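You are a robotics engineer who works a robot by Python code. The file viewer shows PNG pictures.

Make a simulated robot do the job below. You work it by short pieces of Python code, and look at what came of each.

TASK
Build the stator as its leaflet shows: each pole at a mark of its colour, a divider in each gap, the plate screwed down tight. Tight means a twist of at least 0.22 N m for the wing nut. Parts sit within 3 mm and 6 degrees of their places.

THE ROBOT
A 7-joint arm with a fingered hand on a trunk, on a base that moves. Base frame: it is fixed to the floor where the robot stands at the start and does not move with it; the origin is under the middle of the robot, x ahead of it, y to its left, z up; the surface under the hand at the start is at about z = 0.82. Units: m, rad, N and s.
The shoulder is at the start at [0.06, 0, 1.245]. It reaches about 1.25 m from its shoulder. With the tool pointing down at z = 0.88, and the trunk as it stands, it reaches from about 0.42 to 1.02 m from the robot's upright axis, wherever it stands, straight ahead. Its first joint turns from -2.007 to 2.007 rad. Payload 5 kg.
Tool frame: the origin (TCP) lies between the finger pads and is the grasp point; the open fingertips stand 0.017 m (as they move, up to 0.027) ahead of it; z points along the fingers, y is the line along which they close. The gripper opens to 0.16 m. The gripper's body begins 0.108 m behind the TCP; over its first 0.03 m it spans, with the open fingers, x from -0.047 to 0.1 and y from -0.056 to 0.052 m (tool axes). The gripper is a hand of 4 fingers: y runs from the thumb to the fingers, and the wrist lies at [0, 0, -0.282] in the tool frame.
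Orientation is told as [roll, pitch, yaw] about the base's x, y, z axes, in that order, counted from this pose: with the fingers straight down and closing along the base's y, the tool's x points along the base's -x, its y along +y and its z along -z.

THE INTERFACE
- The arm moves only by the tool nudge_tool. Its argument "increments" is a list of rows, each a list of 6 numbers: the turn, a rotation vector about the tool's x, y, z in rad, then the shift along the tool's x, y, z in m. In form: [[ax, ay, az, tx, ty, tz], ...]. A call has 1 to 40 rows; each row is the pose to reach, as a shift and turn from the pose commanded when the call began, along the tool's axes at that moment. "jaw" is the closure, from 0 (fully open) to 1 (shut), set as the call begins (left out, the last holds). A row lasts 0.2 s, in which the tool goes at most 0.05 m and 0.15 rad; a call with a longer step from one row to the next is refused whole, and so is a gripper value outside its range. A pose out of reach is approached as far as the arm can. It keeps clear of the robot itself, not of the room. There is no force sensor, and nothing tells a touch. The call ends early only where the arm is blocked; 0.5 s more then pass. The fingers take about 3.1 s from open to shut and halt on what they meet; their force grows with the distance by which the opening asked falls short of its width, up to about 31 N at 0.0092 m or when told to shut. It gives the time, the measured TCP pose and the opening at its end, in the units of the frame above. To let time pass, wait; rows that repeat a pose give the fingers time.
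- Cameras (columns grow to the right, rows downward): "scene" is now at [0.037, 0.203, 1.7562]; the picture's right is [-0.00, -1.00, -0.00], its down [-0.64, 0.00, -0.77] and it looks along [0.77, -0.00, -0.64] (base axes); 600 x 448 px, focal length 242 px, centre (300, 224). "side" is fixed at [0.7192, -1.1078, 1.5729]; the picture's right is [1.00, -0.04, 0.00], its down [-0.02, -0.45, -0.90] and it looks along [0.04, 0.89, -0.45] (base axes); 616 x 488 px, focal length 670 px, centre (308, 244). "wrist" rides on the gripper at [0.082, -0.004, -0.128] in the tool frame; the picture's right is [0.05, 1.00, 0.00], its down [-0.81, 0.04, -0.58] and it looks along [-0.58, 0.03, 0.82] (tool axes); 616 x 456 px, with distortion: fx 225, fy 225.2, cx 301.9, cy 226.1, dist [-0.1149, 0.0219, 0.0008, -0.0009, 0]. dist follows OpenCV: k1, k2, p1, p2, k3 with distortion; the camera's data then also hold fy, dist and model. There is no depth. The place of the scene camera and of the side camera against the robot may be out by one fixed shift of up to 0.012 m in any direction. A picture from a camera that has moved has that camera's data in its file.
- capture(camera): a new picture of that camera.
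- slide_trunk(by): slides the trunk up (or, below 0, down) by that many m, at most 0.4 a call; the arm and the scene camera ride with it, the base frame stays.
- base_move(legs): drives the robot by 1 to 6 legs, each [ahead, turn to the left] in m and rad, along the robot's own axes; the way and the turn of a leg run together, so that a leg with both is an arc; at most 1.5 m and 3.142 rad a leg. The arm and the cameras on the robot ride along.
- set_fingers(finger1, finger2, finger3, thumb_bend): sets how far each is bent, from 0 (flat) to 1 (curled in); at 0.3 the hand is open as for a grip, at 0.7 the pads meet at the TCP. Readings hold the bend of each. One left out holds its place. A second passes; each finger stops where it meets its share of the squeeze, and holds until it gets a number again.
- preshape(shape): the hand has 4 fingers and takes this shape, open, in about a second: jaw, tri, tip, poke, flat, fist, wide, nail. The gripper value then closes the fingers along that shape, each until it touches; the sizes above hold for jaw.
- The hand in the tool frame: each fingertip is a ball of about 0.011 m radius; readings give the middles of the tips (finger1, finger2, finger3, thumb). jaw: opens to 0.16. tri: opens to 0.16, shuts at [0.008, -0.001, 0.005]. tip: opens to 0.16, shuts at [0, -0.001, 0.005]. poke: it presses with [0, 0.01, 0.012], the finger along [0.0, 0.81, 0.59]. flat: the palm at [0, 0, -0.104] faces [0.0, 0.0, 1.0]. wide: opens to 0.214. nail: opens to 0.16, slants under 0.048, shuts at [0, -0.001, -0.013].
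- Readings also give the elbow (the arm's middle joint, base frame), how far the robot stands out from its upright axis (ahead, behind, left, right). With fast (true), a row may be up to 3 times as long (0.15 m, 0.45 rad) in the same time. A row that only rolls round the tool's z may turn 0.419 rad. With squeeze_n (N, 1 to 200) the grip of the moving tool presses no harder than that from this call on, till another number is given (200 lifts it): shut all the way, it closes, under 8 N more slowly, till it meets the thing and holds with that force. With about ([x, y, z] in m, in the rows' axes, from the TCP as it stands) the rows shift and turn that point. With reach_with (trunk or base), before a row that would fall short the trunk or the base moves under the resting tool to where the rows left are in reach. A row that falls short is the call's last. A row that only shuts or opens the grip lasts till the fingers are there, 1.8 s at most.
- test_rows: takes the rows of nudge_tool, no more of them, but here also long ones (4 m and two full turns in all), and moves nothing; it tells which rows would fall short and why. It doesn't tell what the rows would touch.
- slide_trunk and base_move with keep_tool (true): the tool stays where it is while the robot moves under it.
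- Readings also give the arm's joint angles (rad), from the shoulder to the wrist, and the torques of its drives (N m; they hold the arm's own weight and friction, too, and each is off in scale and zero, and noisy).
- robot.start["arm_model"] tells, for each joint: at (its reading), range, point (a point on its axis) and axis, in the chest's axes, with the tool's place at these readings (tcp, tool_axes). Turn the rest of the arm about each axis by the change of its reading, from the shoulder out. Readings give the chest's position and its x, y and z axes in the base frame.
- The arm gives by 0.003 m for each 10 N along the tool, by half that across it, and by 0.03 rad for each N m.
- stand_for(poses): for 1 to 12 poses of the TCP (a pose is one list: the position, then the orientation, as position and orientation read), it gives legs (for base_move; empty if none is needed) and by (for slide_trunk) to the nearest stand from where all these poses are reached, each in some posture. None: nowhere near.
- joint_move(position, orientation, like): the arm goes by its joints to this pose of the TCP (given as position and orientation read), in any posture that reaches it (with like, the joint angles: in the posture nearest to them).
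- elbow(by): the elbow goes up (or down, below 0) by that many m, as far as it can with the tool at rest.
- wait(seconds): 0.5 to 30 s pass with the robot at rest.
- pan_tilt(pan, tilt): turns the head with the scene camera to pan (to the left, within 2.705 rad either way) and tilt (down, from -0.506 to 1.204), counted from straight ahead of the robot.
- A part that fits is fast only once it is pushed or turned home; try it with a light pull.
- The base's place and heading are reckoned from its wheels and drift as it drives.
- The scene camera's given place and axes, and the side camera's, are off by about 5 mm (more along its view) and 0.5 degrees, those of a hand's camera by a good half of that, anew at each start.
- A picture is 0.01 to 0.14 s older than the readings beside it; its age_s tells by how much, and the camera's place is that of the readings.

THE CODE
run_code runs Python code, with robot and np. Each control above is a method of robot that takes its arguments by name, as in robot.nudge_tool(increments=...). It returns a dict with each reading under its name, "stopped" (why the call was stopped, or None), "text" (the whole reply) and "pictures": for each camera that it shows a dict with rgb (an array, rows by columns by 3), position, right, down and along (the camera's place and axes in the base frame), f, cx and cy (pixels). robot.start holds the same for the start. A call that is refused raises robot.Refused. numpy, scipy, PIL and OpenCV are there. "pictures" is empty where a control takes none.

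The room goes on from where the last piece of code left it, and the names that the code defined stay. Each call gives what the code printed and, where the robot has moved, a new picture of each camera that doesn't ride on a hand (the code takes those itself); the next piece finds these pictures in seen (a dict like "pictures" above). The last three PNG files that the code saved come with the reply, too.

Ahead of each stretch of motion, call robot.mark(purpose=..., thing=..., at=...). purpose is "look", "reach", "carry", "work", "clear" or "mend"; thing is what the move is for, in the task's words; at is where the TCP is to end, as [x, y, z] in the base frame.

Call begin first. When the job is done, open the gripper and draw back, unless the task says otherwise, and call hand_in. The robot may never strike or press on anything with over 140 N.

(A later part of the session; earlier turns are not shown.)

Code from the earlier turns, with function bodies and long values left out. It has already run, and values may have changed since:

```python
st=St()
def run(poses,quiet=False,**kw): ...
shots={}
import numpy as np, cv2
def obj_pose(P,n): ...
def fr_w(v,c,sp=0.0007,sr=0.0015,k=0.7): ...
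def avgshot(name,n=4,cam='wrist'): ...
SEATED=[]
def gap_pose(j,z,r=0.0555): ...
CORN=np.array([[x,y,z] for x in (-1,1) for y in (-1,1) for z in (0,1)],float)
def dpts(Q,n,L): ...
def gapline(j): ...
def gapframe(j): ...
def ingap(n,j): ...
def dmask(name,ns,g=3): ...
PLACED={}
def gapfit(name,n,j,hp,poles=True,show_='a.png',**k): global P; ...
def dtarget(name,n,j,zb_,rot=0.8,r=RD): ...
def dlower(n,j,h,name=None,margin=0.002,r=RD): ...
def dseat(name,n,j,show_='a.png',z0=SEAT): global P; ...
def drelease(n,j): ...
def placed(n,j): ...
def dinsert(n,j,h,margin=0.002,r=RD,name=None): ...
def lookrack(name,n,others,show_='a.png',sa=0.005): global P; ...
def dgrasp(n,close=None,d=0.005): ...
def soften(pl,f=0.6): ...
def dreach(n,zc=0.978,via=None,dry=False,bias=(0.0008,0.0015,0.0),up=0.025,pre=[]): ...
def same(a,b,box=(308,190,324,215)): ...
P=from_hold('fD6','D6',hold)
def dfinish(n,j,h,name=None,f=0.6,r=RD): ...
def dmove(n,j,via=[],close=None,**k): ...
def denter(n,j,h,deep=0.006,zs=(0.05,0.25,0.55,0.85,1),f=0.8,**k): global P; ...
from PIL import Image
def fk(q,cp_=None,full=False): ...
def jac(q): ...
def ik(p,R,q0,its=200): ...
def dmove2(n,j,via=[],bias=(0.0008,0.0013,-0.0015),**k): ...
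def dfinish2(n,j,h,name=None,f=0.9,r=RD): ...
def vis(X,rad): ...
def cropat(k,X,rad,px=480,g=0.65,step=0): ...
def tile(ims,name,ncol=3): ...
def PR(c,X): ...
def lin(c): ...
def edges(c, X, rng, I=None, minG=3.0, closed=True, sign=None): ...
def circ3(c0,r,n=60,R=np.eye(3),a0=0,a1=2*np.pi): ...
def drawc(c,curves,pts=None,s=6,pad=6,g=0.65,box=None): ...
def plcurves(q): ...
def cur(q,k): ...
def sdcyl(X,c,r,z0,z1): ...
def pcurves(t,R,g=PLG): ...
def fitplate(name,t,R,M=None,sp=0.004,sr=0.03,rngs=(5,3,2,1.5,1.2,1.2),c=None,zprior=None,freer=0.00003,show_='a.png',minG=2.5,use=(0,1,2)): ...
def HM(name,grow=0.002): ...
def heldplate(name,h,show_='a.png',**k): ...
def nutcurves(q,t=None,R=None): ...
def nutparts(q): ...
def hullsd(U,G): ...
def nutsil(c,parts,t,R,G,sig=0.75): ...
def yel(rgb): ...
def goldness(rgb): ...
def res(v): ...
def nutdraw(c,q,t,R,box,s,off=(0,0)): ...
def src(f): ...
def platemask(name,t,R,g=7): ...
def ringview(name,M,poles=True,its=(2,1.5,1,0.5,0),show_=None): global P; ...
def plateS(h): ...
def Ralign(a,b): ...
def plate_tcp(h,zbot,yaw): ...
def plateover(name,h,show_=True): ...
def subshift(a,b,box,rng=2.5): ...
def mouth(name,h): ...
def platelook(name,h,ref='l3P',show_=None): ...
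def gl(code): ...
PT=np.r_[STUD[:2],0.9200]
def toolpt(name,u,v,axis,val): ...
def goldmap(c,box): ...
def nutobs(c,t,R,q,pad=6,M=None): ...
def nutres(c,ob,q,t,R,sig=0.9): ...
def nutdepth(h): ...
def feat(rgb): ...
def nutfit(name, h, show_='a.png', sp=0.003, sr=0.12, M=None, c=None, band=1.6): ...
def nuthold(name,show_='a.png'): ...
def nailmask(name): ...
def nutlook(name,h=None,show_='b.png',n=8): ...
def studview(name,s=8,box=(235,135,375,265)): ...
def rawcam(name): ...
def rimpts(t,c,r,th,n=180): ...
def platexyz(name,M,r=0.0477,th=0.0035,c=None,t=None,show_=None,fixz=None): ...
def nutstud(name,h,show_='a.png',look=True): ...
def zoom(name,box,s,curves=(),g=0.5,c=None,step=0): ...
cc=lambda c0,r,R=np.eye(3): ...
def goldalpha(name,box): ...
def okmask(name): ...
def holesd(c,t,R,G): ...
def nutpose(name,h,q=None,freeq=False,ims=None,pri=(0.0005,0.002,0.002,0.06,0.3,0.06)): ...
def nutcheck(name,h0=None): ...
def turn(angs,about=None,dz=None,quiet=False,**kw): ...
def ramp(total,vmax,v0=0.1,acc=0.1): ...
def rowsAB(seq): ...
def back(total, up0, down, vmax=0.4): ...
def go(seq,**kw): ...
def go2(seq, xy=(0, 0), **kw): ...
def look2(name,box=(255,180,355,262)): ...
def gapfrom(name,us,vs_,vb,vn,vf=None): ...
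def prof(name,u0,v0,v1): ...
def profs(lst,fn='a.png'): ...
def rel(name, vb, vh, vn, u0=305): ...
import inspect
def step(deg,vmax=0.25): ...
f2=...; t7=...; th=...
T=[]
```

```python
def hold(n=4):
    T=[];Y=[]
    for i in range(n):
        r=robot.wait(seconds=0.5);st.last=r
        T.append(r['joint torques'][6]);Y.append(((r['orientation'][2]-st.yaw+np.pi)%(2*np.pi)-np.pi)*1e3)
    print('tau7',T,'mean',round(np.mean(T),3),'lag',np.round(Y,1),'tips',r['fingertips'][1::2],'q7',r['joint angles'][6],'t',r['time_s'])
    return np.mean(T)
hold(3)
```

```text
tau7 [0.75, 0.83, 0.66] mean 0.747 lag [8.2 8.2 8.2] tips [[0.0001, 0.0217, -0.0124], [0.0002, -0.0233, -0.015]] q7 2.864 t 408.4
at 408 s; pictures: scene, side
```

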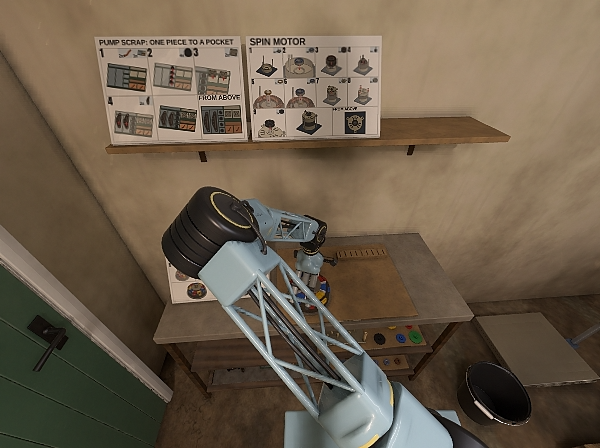

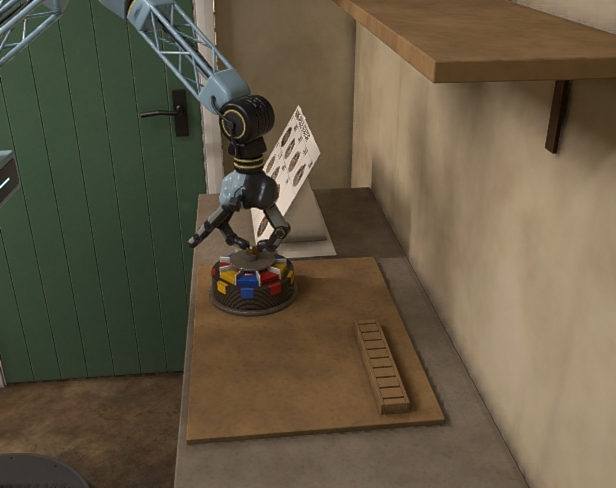

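```python
p_,R_=nutlook('c3b',None,show_=None,n=12)
r=go2([(np.radians(1.5),0),(np.radians(3.0),0)])
hold(3)
p_,R_=look2('c4')
tile([zoom('c3b',(265,185,345,262),9,g=0.65,step=5),zoom('c4',(265,185,345,262),9,g=0.65,step=5)],'a.png',2)
```

```text
dev [ 2.4  2.5 -0.5 -7.1  4.   7.6] sd [0.06 0.05 0.07 0.9  1.   0.49] res [3.0]
t 409.1 cmd yaw -292.6 yaw lag mrad 11.6 err mm [ 2.2  1.9 -0.7] stopped None q7 2.911 tau7 0.64 tips [[-0.0001, 0.0212, -0.0108], [0.0002, -0.0233, -0.015]] allow [0.175, -6.283]
tau7 [0.66, 0.67, 0.76] mean 0.697 lag [11.6 11.6 11.6] tips [[-0.0001, 0.0212, -0.0108], [-0.0006, -0.022, -0.0143]] q7 2.911 t 410.6
dev [ 2.6  2.4 -0.2 -5.8  7.3 10.1] sd [0.07 0.06 0.07 0.94 1.07 0.52] res [2.9]
tcp-stud [  2.3  -0.1 -12.7] stud in tool (ring) [  0.9   2.2 -12.7]
at 411 s; pictures: scene, side, a.png
```

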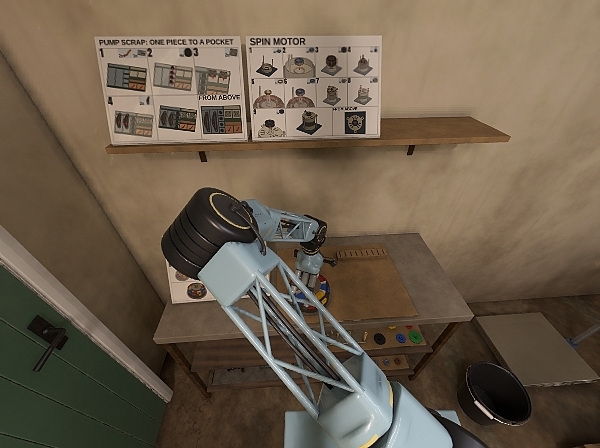

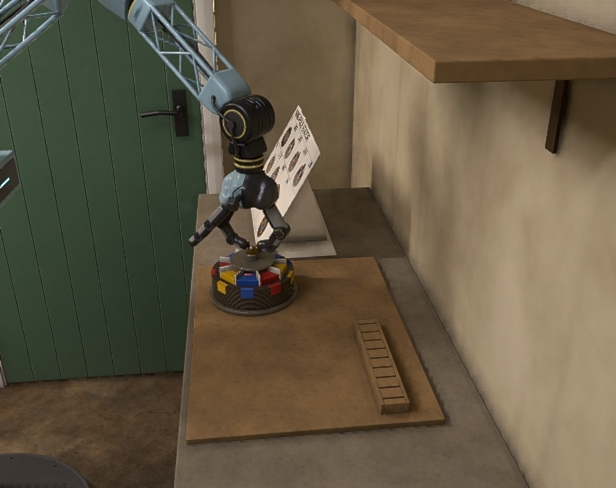

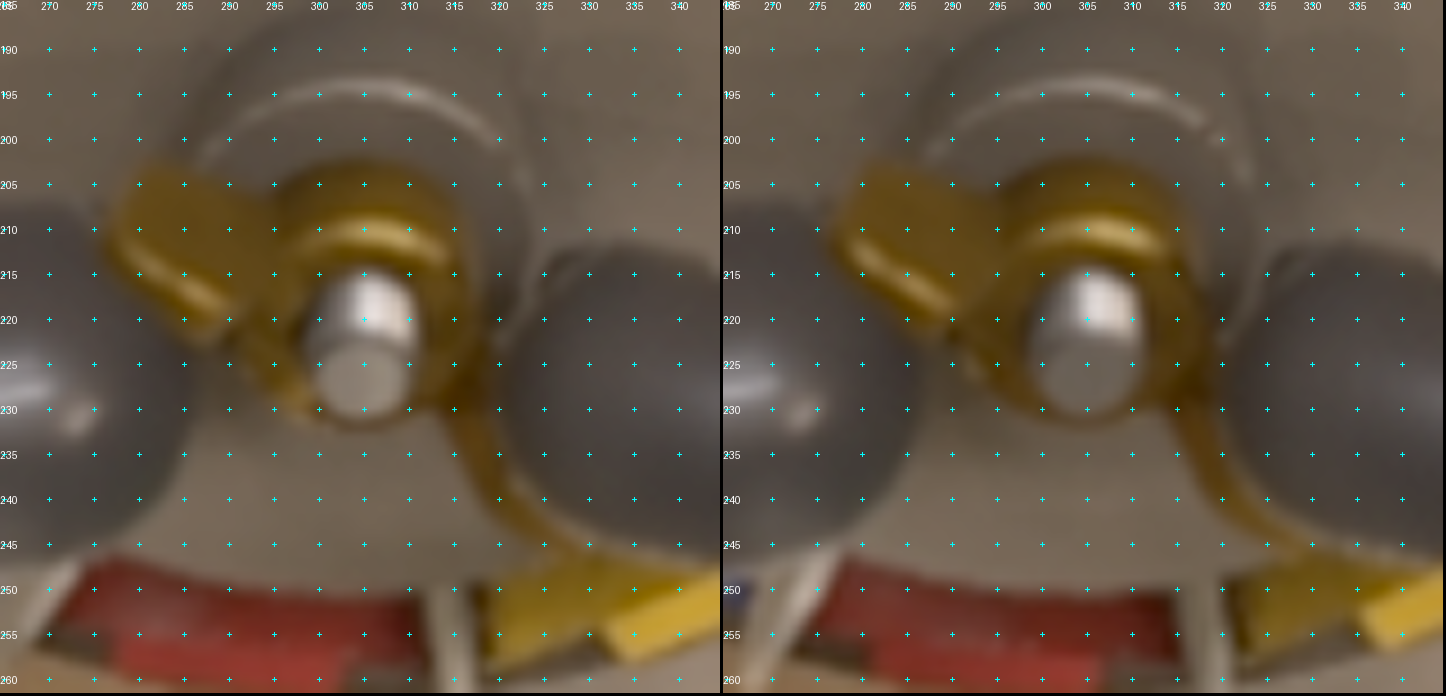

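```python
r=go2([(np.radians(3),0),(np.radians(6.0),0)])
hold(3)
p_,R_=look2('c5')
tile([zoom('c4',(265,185,345,262),9,g=0.65,step=5),zoom('c5',(265,185,345,262),9,g=0.65,step=5)],'a.png',2)
profs([('c3b',305,186,242),('c4',305,186,242),('c5',305,186,242)],'b.png')
```

```text
t 411.4 cmd yaw -298.6 yaw lag mrad 21.3 err mm [ 2.4  1.7 -0.5] stopped None q7 2.997 tau7 0.97 tips [[-0.0001, 0.0212, -0.0108], [-0.0006, -0.022, -0.0143]] allow [0.0, -6.283]
tau7 [0.98, 0.87, 0.93] mean 0.927 lag [20.3 17.3 17.3] tips [[0.0005, 0.0214, -0.012], [-0.0006, -0.022, -0.0143]] q7 3.0 t 412.9
dev [ 2.7  2.2 -0.4 -5.2  5.8 18.1] sd [0.08 0.06 0.07 0.98 1.13 0.56] res [3.0]
tcp-stud [  2.2  -0.3 -12.9] stud in tool (ring) [  0.8   2.1 -12.9]
at 413 s; pictures: scene, side, a.png, b.png
```

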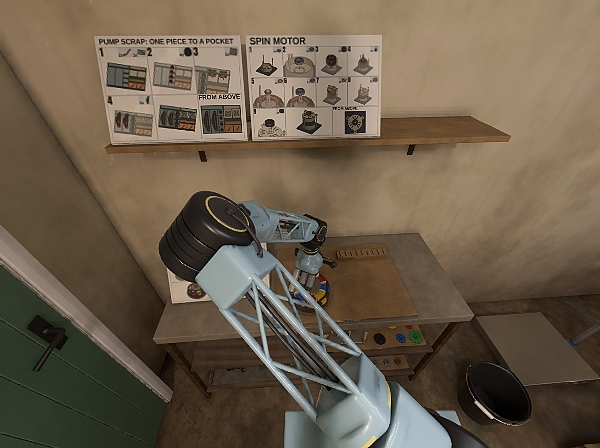

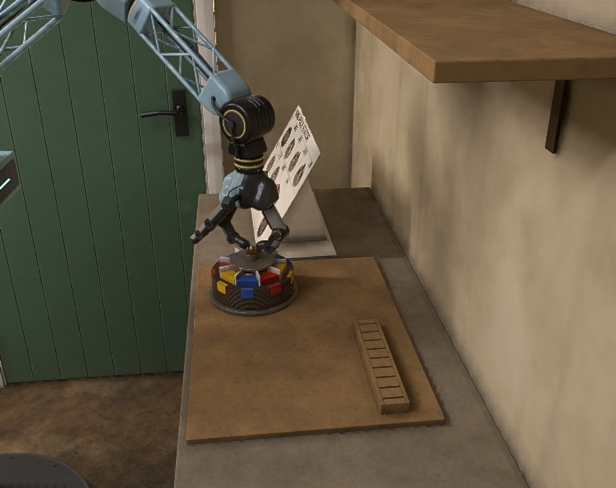

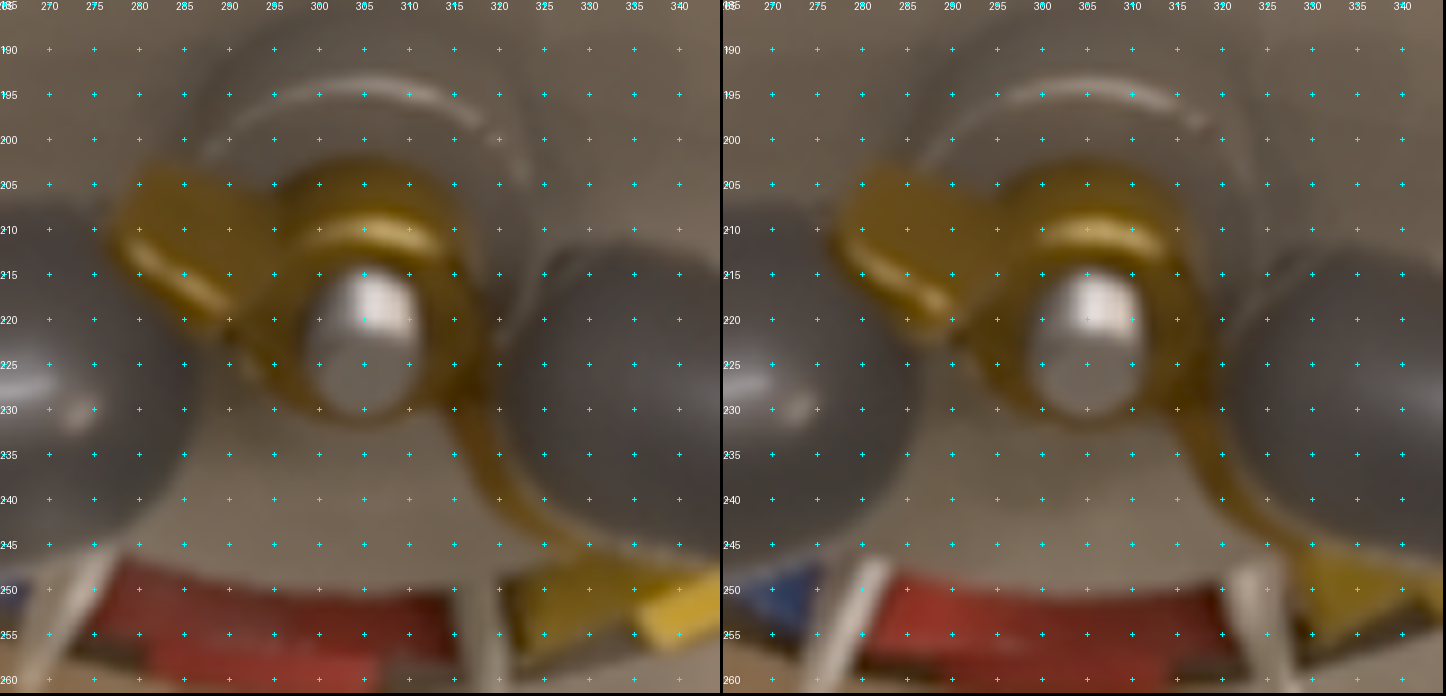

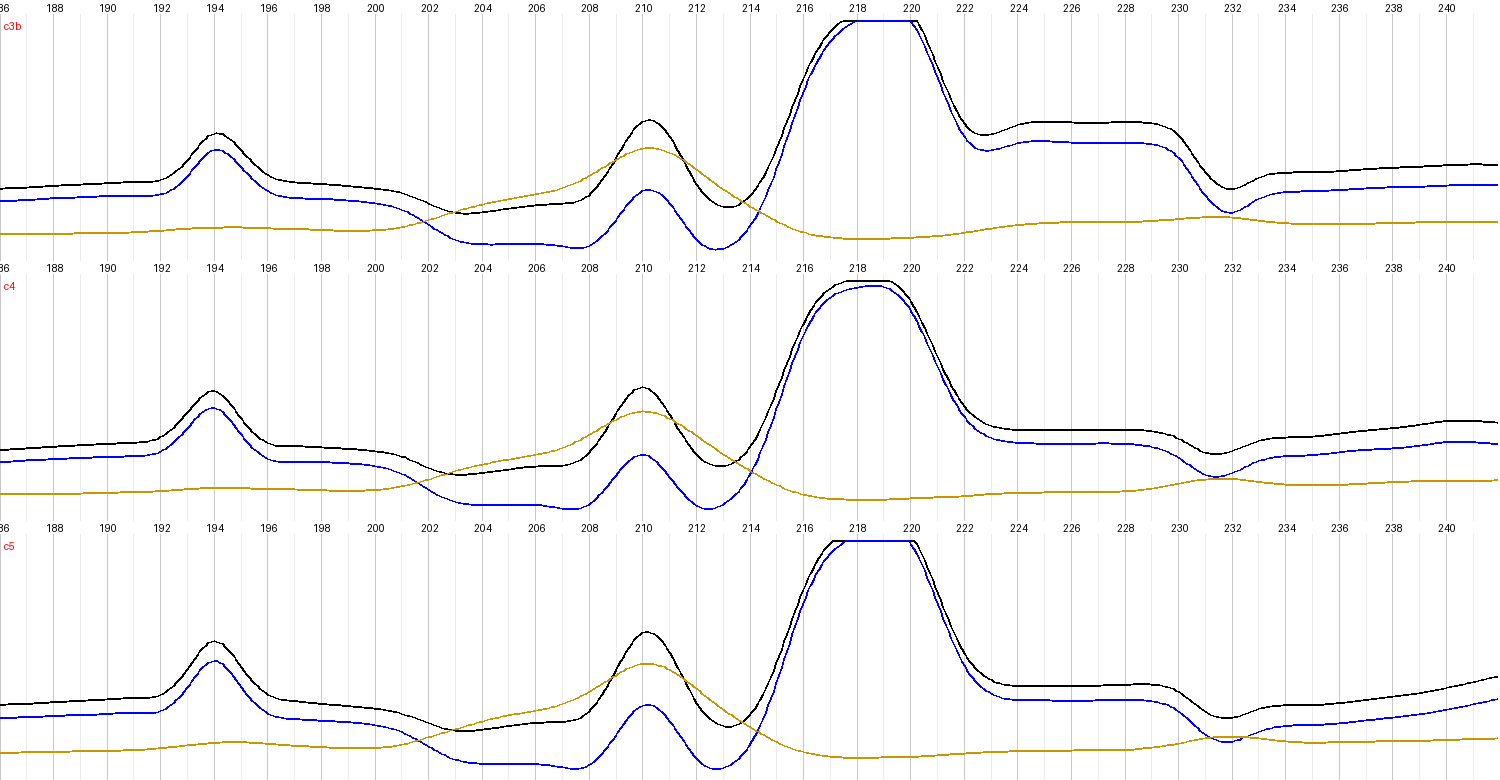

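```python
robot.mark(purpose='clear',thing='wing nut',at=[0.63,0.15,1.10])
r=go2([(-0.07,0.0005),(-0.15,0.004),(-0.22,0.014),(-0.27,0.030),(-0.30,0.048)])
hold(1)
avgshot('e1',12);avgshot('side_e1',16,'side')
Image.fromarray(zoom('e1',(200,60,410,250),6,g=0.7)).save('a.png')
tile([zoom('side_c0',(205,230,305,320),8,g=0.7),zoom('side_e1',(205,230,305,320),8,g=0.7)],'b.png',2)
```

```text
t 414.3 cmd yaw -281.4 yaw lag mrad -2.7 err mm [ 1.6 -0.  -1. ] stopped None q7 2.777 tau7 0.45 tips [[-0.0003, 0.0192, -0.012], [0.0005, -0.0212, -0.0142]] allow [0.349, -6.283]
tau7 [0.3] mean 0.3 lag [-3.7] tips [[-0.0003, 0.0192, -0.012], [-0.0001, -0.0215, -0.0138]] q7 2.779 t 414.8
at 415 s; pictures: scene, side, a.png, b.png
```

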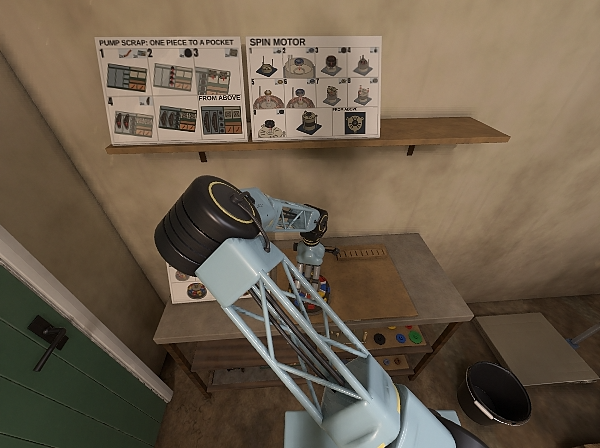

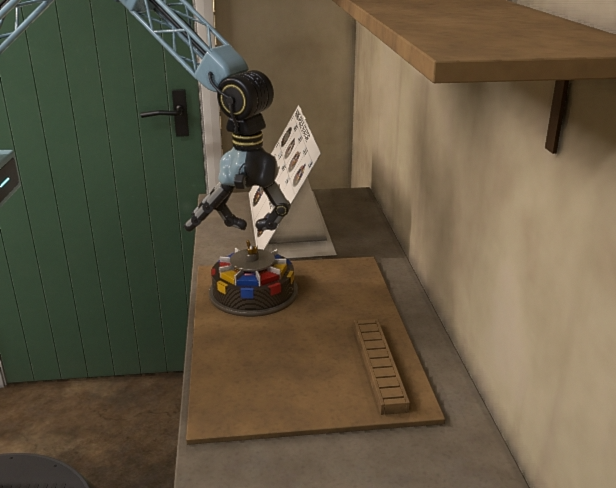

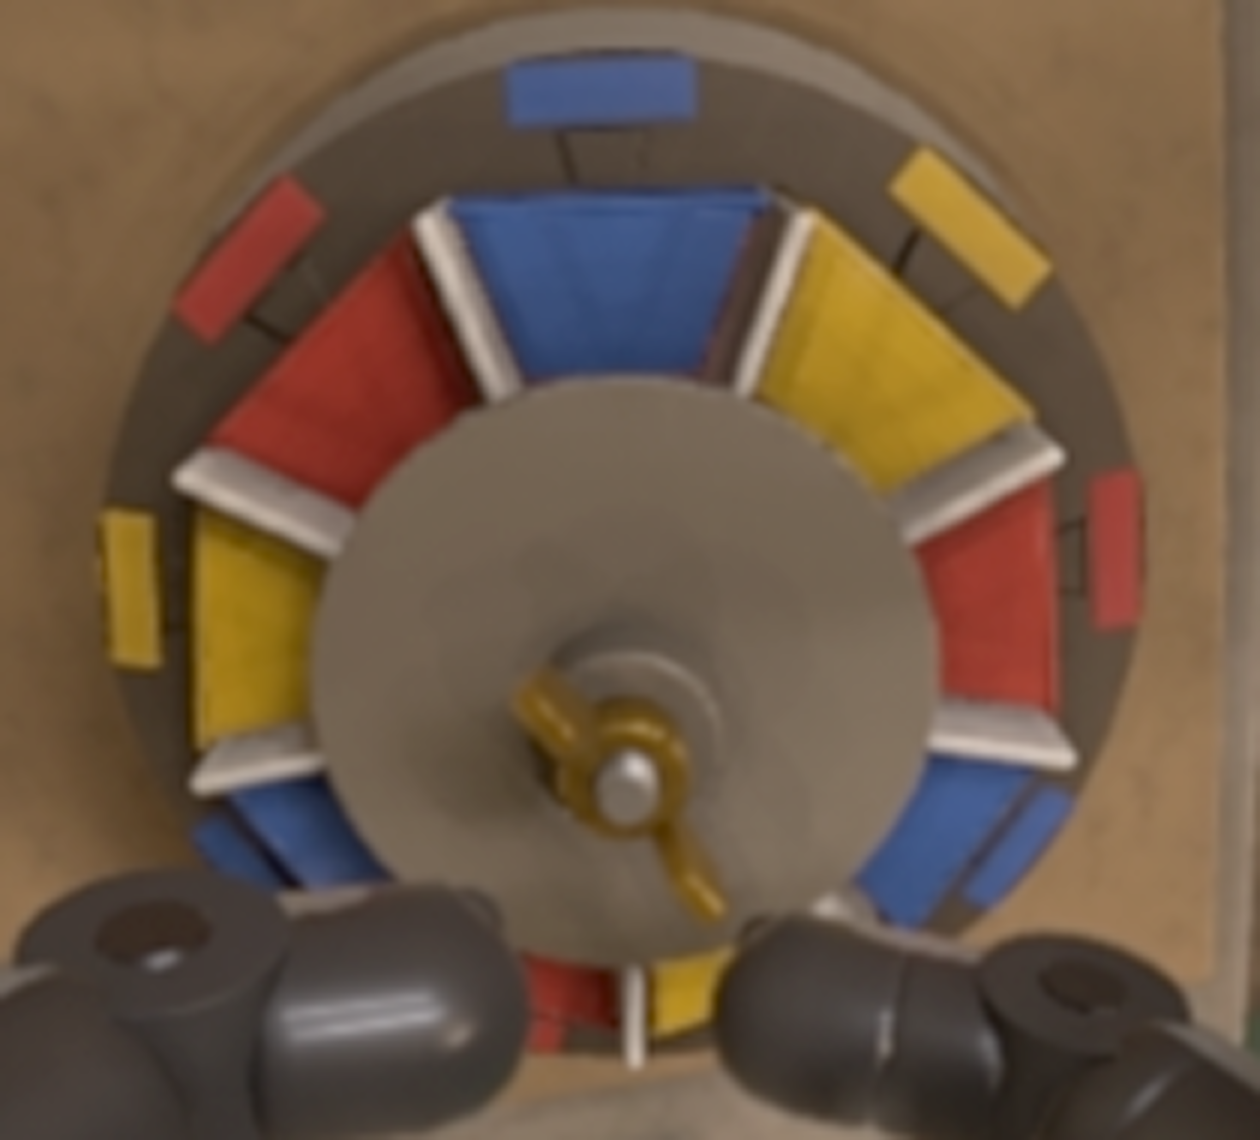

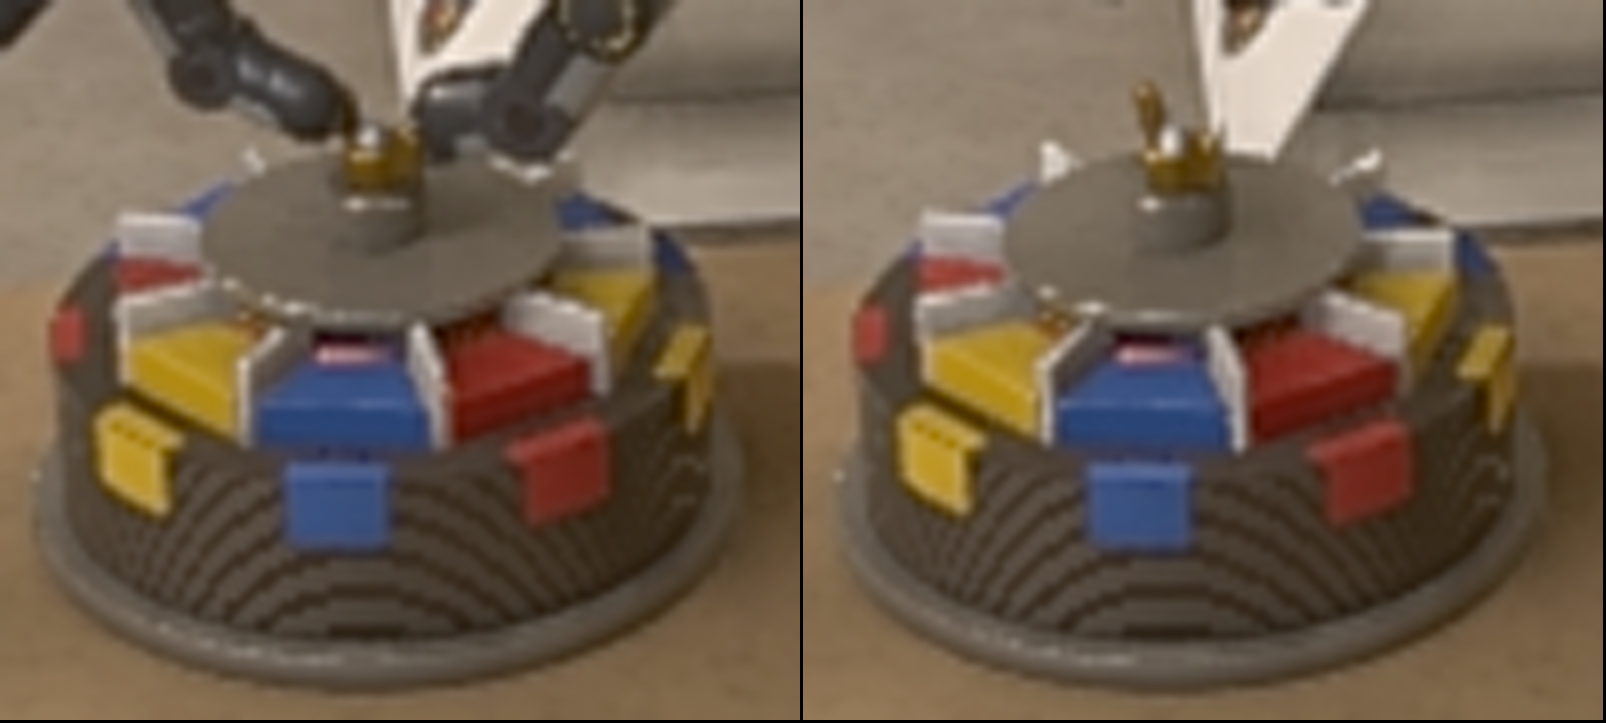

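```python
tgt=np.array([0.625,0.15,1.10]);p0=st.p.copy()
s=np.array([0.06,0.2,0.38,0.56,0.72,0.86,0.96,1.0]);sxy=np.clip((s-0.15)/0.85,0,1)
poses=[(p0+(tgt-p0)*np.array([b,b,a]),st.R.copy()) for a,b in zip(s,sxy)]
r=run(poses,jaw=0.0)
if r['opening']<0.15:
    r=robot.wait(seconds=1.5);st.last=r
print(r['opening'],r['position'])
avgshot('e2',12);avgshot('side_e2',16,'side');avgshot('scene_e2',8,'scene')
Image.fromarray(zoom('e2',(225,70,385,215),8,g=0.7)).save('a.png')
Image.fromarray(zoom('side_e2',(190,90,440,330),5,g=0.7)).save('b.png')
Image.fromarray(shots['e2']['rgb']).resize((1232,912),Image.BICUBIC).save('c.png')
```

```text
t 416.8 pos [0.6262, 0.1492, 1.1] ori [-0.001, 0.001, 1.368] err mm [ 1.2 -0.8  0. ] rot [-0.0012 -0.0008 -0.0037] open 0.1274 stopped None
  q [-1.143, 0.777, -1.213, 1.977, 0.867, 1.037, 2.861] tau [-0.96, -29.95, -13.82, -7.04, 0.22, -0.18, 0.35]
  tips [[0.0305, 0.123, -0.0136], [0.0005, 0.0783, 0.0073], [-0.0298, 0.1248, -0.0159], [-0.0002, -0.0788, 0.0036]] bend [0.02, 0.36, 0.01, 0.39]
0.1601 [0.6263, 0.1494, 1.0998]
at 418 s; pictures: scene, side, a.png, b.png, c.png
```

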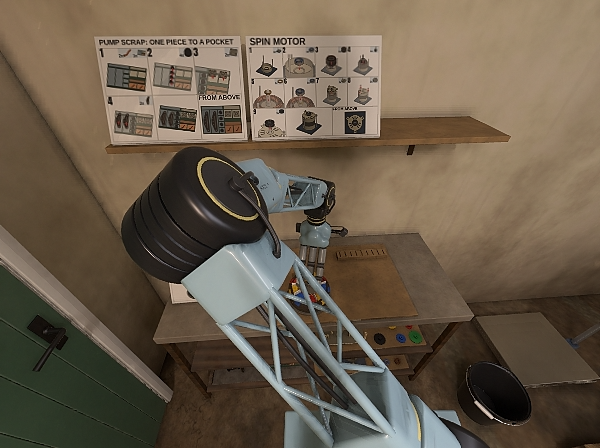

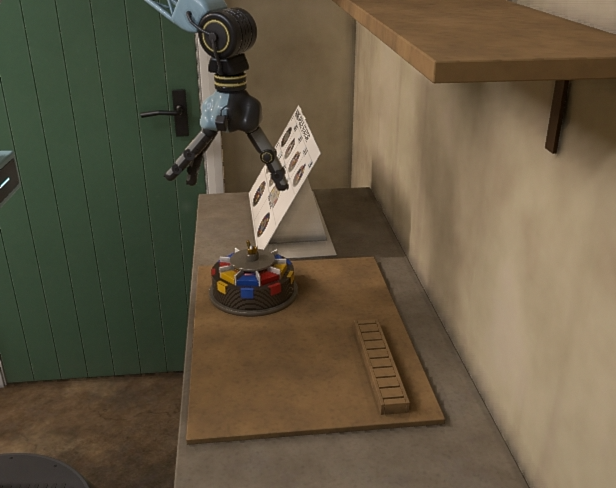

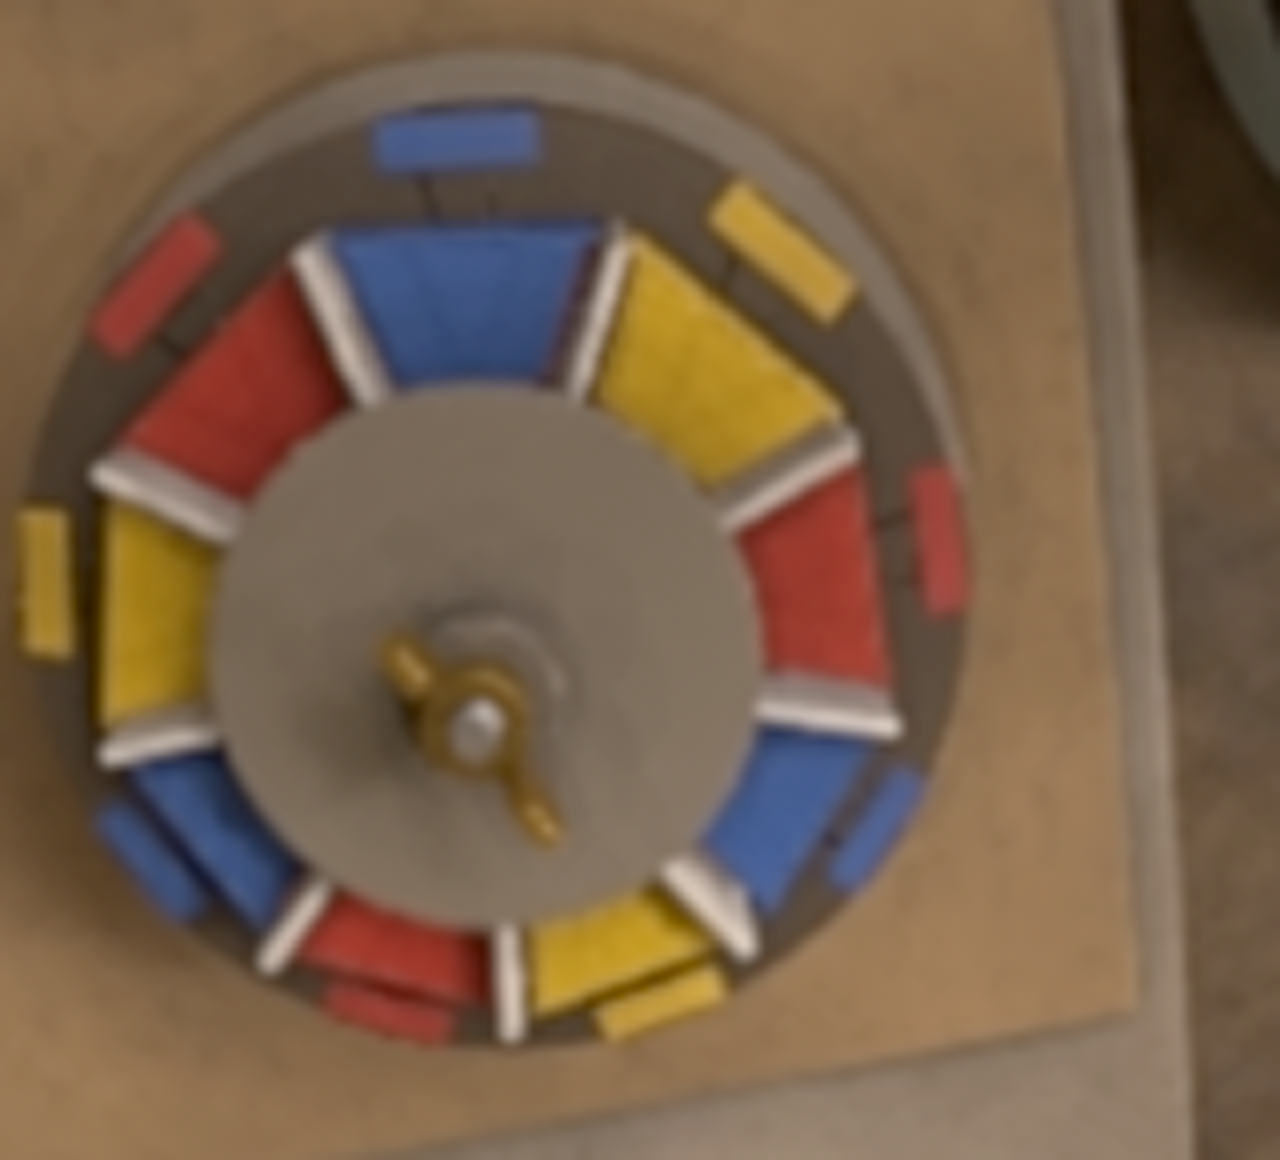

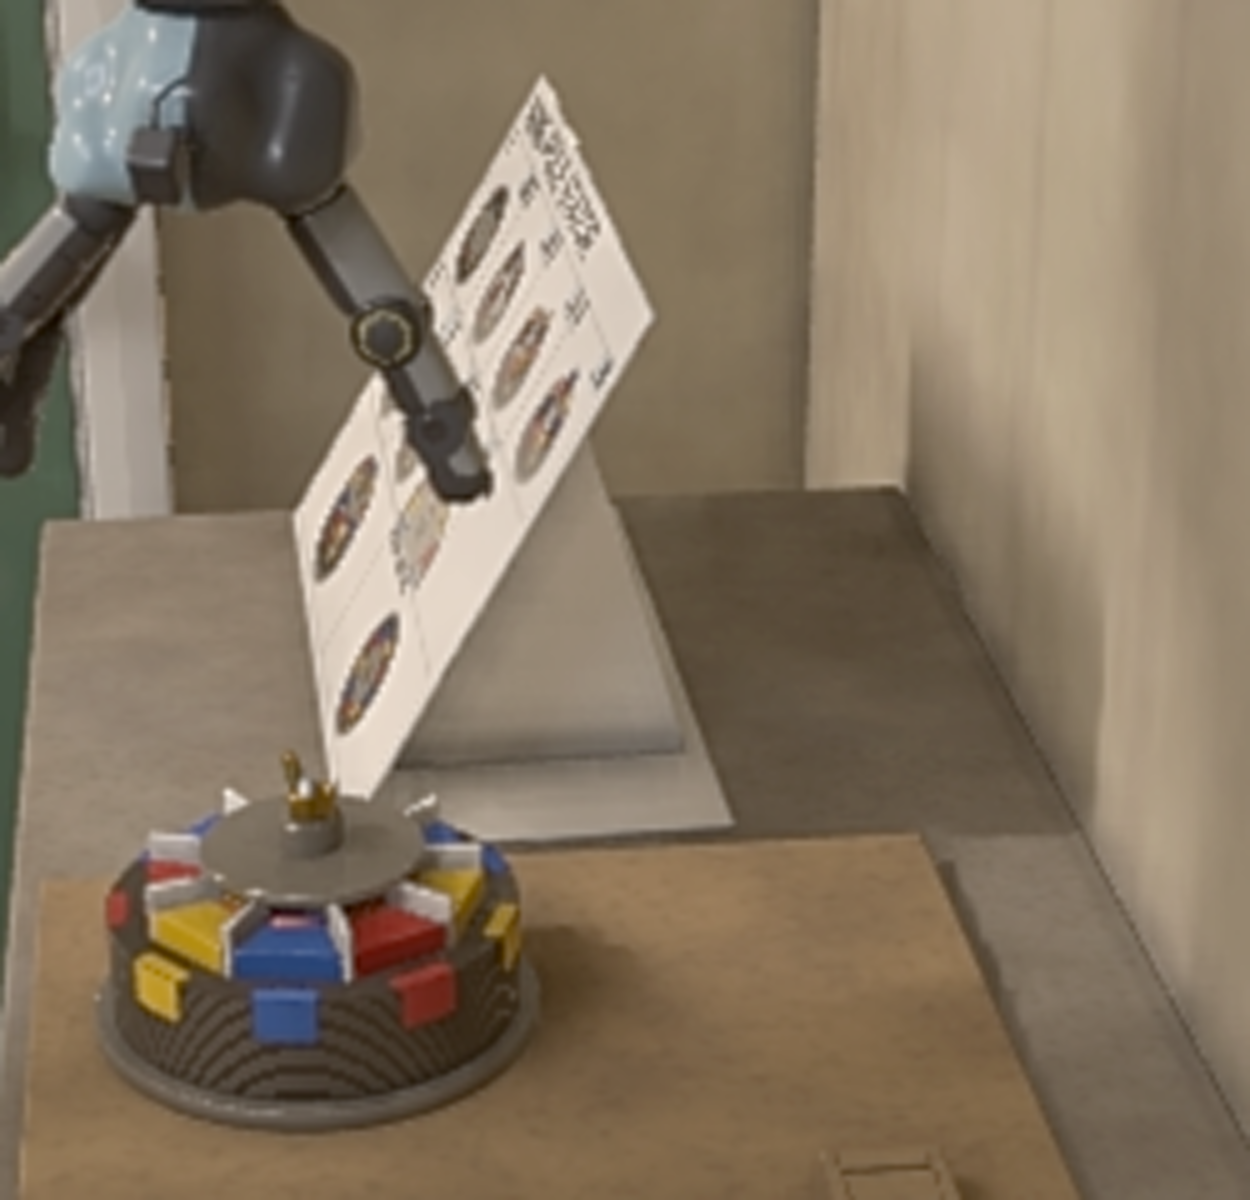

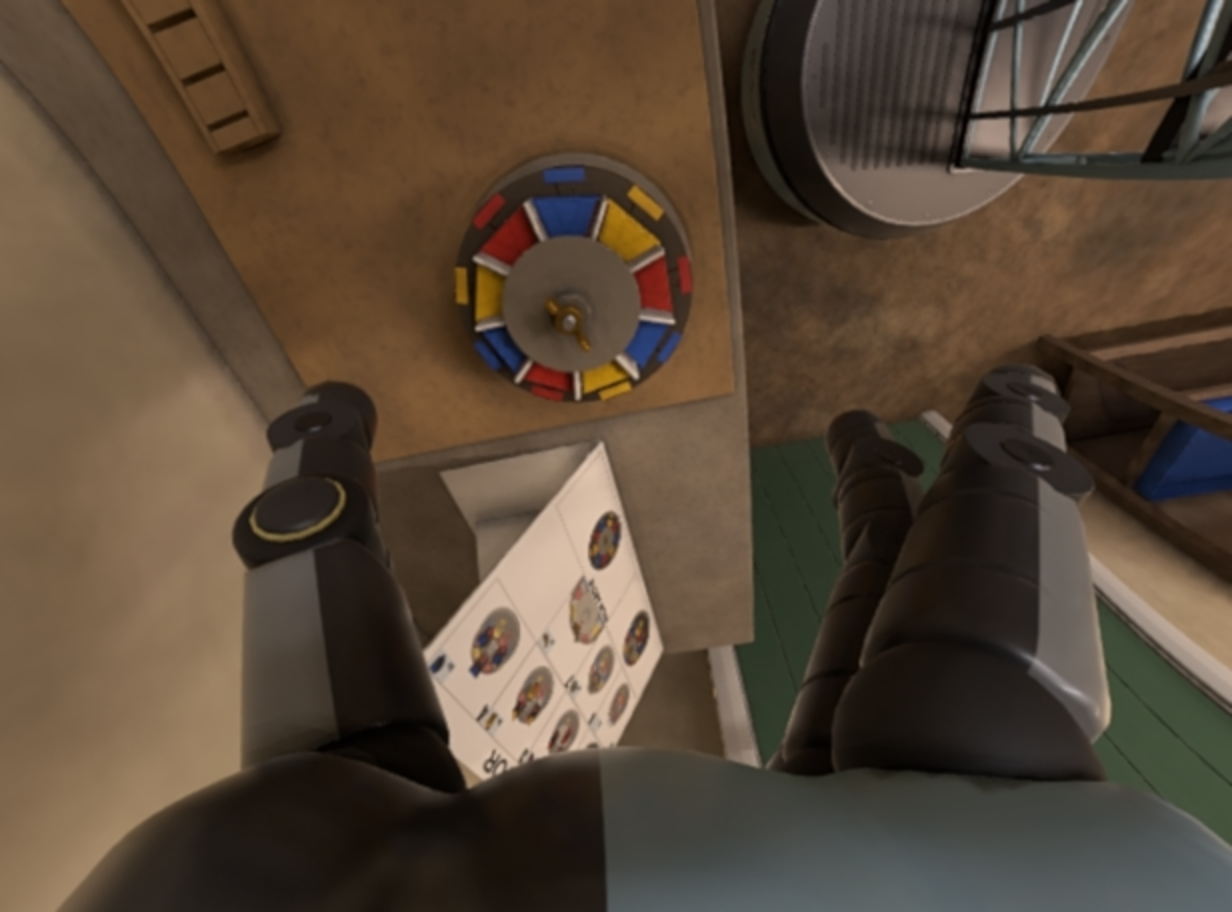

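```python
print(list(shots.keys())[:40], len(shots))
print(PLACED); print(SEATED)
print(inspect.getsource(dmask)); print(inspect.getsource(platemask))
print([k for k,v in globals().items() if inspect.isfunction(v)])
import os,glob
print(sorted(glob.glob('*.png')))
im=robot.start['pictures']['scene']['rgb']
Image.fromarray(im[222:310,155:280]).resize((1375,968),Image.LANCZOS).save('a.png')
```

```text
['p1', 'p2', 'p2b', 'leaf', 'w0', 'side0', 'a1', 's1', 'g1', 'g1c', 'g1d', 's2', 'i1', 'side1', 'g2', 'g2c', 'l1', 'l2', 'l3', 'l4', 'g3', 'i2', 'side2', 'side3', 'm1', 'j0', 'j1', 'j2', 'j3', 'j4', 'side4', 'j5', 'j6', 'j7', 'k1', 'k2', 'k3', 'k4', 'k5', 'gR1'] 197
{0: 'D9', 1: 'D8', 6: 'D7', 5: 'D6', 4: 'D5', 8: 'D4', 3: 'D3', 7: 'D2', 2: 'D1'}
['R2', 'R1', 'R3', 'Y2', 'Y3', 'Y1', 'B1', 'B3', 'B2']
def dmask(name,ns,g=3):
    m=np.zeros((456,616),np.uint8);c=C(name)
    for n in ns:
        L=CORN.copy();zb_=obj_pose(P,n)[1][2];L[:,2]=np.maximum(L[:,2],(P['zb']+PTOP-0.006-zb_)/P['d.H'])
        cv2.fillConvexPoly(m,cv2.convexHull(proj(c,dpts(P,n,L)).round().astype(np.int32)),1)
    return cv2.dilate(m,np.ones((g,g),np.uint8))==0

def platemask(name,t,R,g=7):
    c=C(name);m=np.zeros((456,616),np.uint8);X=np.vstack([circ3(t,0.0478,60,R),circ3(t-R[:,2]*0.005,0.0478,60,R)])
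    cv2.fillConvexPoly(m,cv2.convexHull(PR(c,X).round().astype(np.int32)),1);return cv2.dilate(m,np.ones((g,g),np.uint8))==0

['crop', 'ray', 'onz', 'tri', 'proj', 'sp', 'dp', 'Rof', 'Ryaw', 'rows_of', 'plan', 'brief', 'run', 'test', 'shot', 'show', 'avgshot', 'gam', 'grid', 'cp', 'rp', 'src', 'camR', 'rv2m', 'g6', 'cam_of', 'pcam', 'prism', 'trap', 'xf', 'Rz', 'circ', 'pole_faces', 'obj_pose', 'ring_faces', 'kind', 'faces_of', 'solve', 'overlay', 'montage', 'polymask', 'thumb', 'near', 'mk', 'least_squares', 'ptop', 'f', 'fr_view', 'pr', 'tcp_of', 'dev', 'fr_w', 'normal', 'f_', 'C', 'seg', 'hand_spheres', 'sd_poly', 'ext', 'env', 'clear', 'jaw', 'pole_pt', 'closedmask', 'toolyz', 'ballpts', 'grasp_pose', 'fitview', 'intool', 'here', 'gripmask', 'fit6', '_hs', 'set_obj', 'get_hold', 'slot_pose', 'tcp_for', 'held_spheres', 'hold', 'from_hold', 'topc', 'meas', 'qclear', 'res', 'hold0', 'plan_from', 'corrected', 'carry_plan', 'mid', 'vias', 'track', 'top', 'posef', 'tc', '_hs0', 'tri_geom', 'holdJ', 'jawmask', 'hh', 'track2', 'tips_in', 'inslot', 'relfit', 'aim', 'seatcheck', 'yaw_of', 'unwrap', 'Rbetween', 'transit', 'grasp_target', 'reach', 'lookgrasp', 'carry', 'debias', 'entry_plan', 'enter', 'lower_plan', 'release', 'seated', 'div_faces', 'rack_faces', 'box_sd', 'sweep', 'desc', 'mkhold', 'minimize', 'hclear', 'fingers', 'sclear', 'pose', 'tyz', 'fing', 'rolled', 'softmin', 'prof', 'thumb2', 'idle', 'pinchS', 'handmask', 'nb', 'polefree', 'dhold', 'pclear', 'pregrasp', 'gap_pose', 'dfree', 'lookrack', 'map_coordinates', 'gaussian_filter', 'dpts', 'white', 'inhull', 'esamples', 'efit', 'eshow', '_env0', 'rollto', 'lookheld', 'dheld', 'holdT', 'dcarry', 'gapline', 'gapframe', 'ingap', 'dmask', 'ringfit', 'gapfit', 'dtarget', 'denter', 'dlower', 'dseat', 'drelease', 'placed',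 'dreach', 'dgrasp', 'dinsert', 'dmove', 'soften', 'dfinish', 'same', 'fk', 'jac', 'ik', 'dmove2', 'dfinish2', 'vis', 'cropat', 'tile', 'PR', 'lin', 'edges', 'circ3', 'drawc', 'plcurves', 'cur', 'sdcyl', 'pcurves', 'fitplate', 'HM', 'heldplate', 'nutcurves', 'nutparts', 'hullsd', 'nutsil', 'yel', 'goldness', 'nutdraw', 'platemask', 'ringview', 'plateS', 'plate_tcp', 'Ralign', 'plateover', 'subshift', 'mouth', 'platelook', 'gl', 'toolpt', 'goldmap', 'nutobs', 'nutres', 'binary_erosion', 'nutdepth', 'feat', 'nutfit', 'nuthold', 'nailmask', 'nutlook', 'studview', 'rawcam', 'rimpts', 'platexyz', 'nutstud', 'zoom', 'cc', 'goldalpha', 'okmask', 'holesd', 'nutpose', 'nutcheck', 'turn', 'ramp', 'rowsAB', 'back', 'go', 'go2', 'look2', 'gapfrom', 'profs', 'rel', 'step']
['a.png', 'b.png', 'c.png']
at 418 s; pictures: a.png
```

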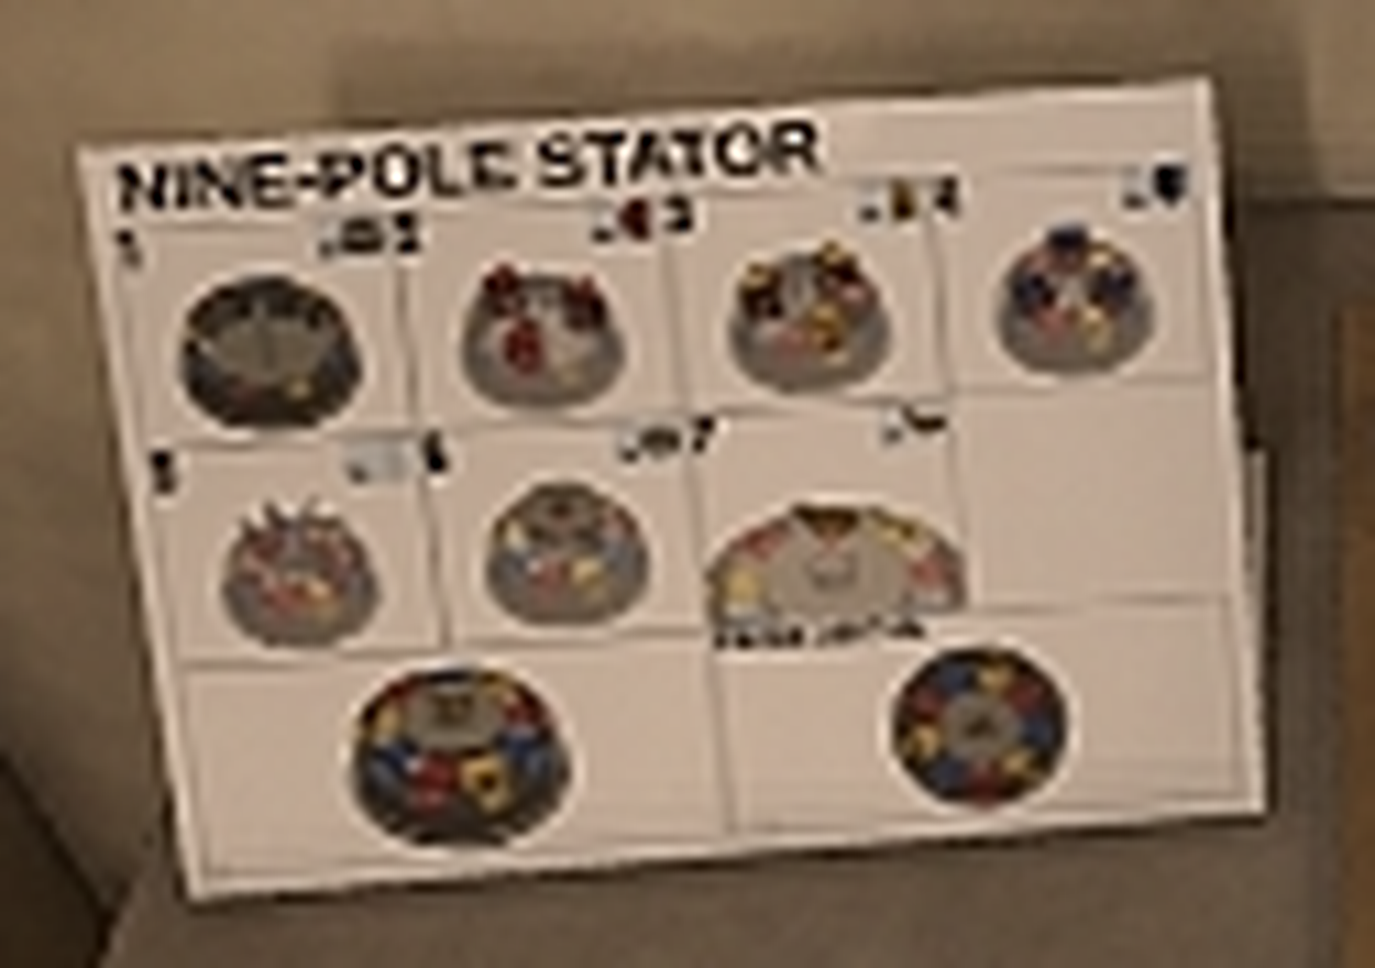

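```python
print(CORN)
for nm in ['e1','e2']:
    P.update({a:b[0] for a,b in fr_w(nm,shots[nm]).items()})
    try:
        ringview(nm,platemask(nm,PT,np.eye(3))&(nailmask(nm) if nm=='e1' else True),show_=None)
    except Exception as e: print('fit failed',nm,repr(e))
for g_,n in sorted(PLACED.items()):
    a=obj_pose(P,n); 
    try: b=gap_pose(g_)
    except Exception as e: b=repr(e)
    print(g_,n,np.round(a[1],4),b if isinstance(b,str) else [np.round(x,4).tolist() for x in b if np.ndim(x)==1])
cur_=[(circ3(PT,0.0478,60,np.eye(3)),'cyan')]
for n in PLACED.values():
    X=dpts(P,n,CORN);Tp=X[np.argsort(-X[:,2])[:4]];c_=Tp.mean(0);Tp=Tp[np.argsort(np.arctan2(*(Tp-c_)[:,1::-1].T))];cur_.append((np.vstack([Tp,Tp[:1]]),'lime'))
Image.fromarray(zoom('e2',(222,70,352,205),9,curves=cur_,g=0.7)).save('a.png')
Image.fromarray(zoom('e1',(205,58,400,245),6,curves=cur_,g=0.7)).save('b.png')
```

```text
[[-1. -1.  0.]
 [-1. -1.  1.]
 [-1.  1.  0.]
 [-1.  1.  1.]
 [ 1. -1.  0.]
 [ 1. -1.  1.]
 [ 1.  1.  0.]
 [ 1.  1.  1.]]
dev [ 2.4  2.2 -1.7 -9.3  5.1 -1.2] sd [0.17 0.15 0.11 1.41 1.52 0.64] res [2.7]
dev [ 2.5  1.6 -0.5 -4.4  4.4 -1.9] sd [0.5  0.44 0.23 2.01 2.27 0.99] res [3.2]
0 D9 [0.6002 0.1401 0.8454] TypeError("gap_pose() missing 1 required positional argument: 'z'")
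1 D8 [0.6267 0.1116 0.8454] TypeError("gap_pose() missing 1 required positional argument: 'z'")
2 D1 [0.6647 0.1074 0.8454] TypeError("gap_pose() missing 1 required positional argument: 'z'")
3 D3 [0.6977 0.1284 0.8454] TypeError("gap_pose() missing 1 required positional argument: 'z'")
4 D5 [0.707  0.1665 0.8454] TypeError("gap_pose() missing 1 required positional argument: 'z'")
5 D6 [0.6927 0.2026 0.8454] TypeError("gap_pose() missing 1 required positional argument: 'z'")
6 D7 [0.6575 0.2194 0.8454] TypeError("gap_pose() missing 1 required positional argument: 'z'")
7 D2 [0.6202 0.2097 0.8454] TypeError("gap_pose() missing 1 required positional argument: 'z'")
8 D4 [0.5964 0.1784 0.8454] TypeError("gap_pose() missing 1 required positional argument: 'z'")
at 418 s; pictures: a.png, b.png
```

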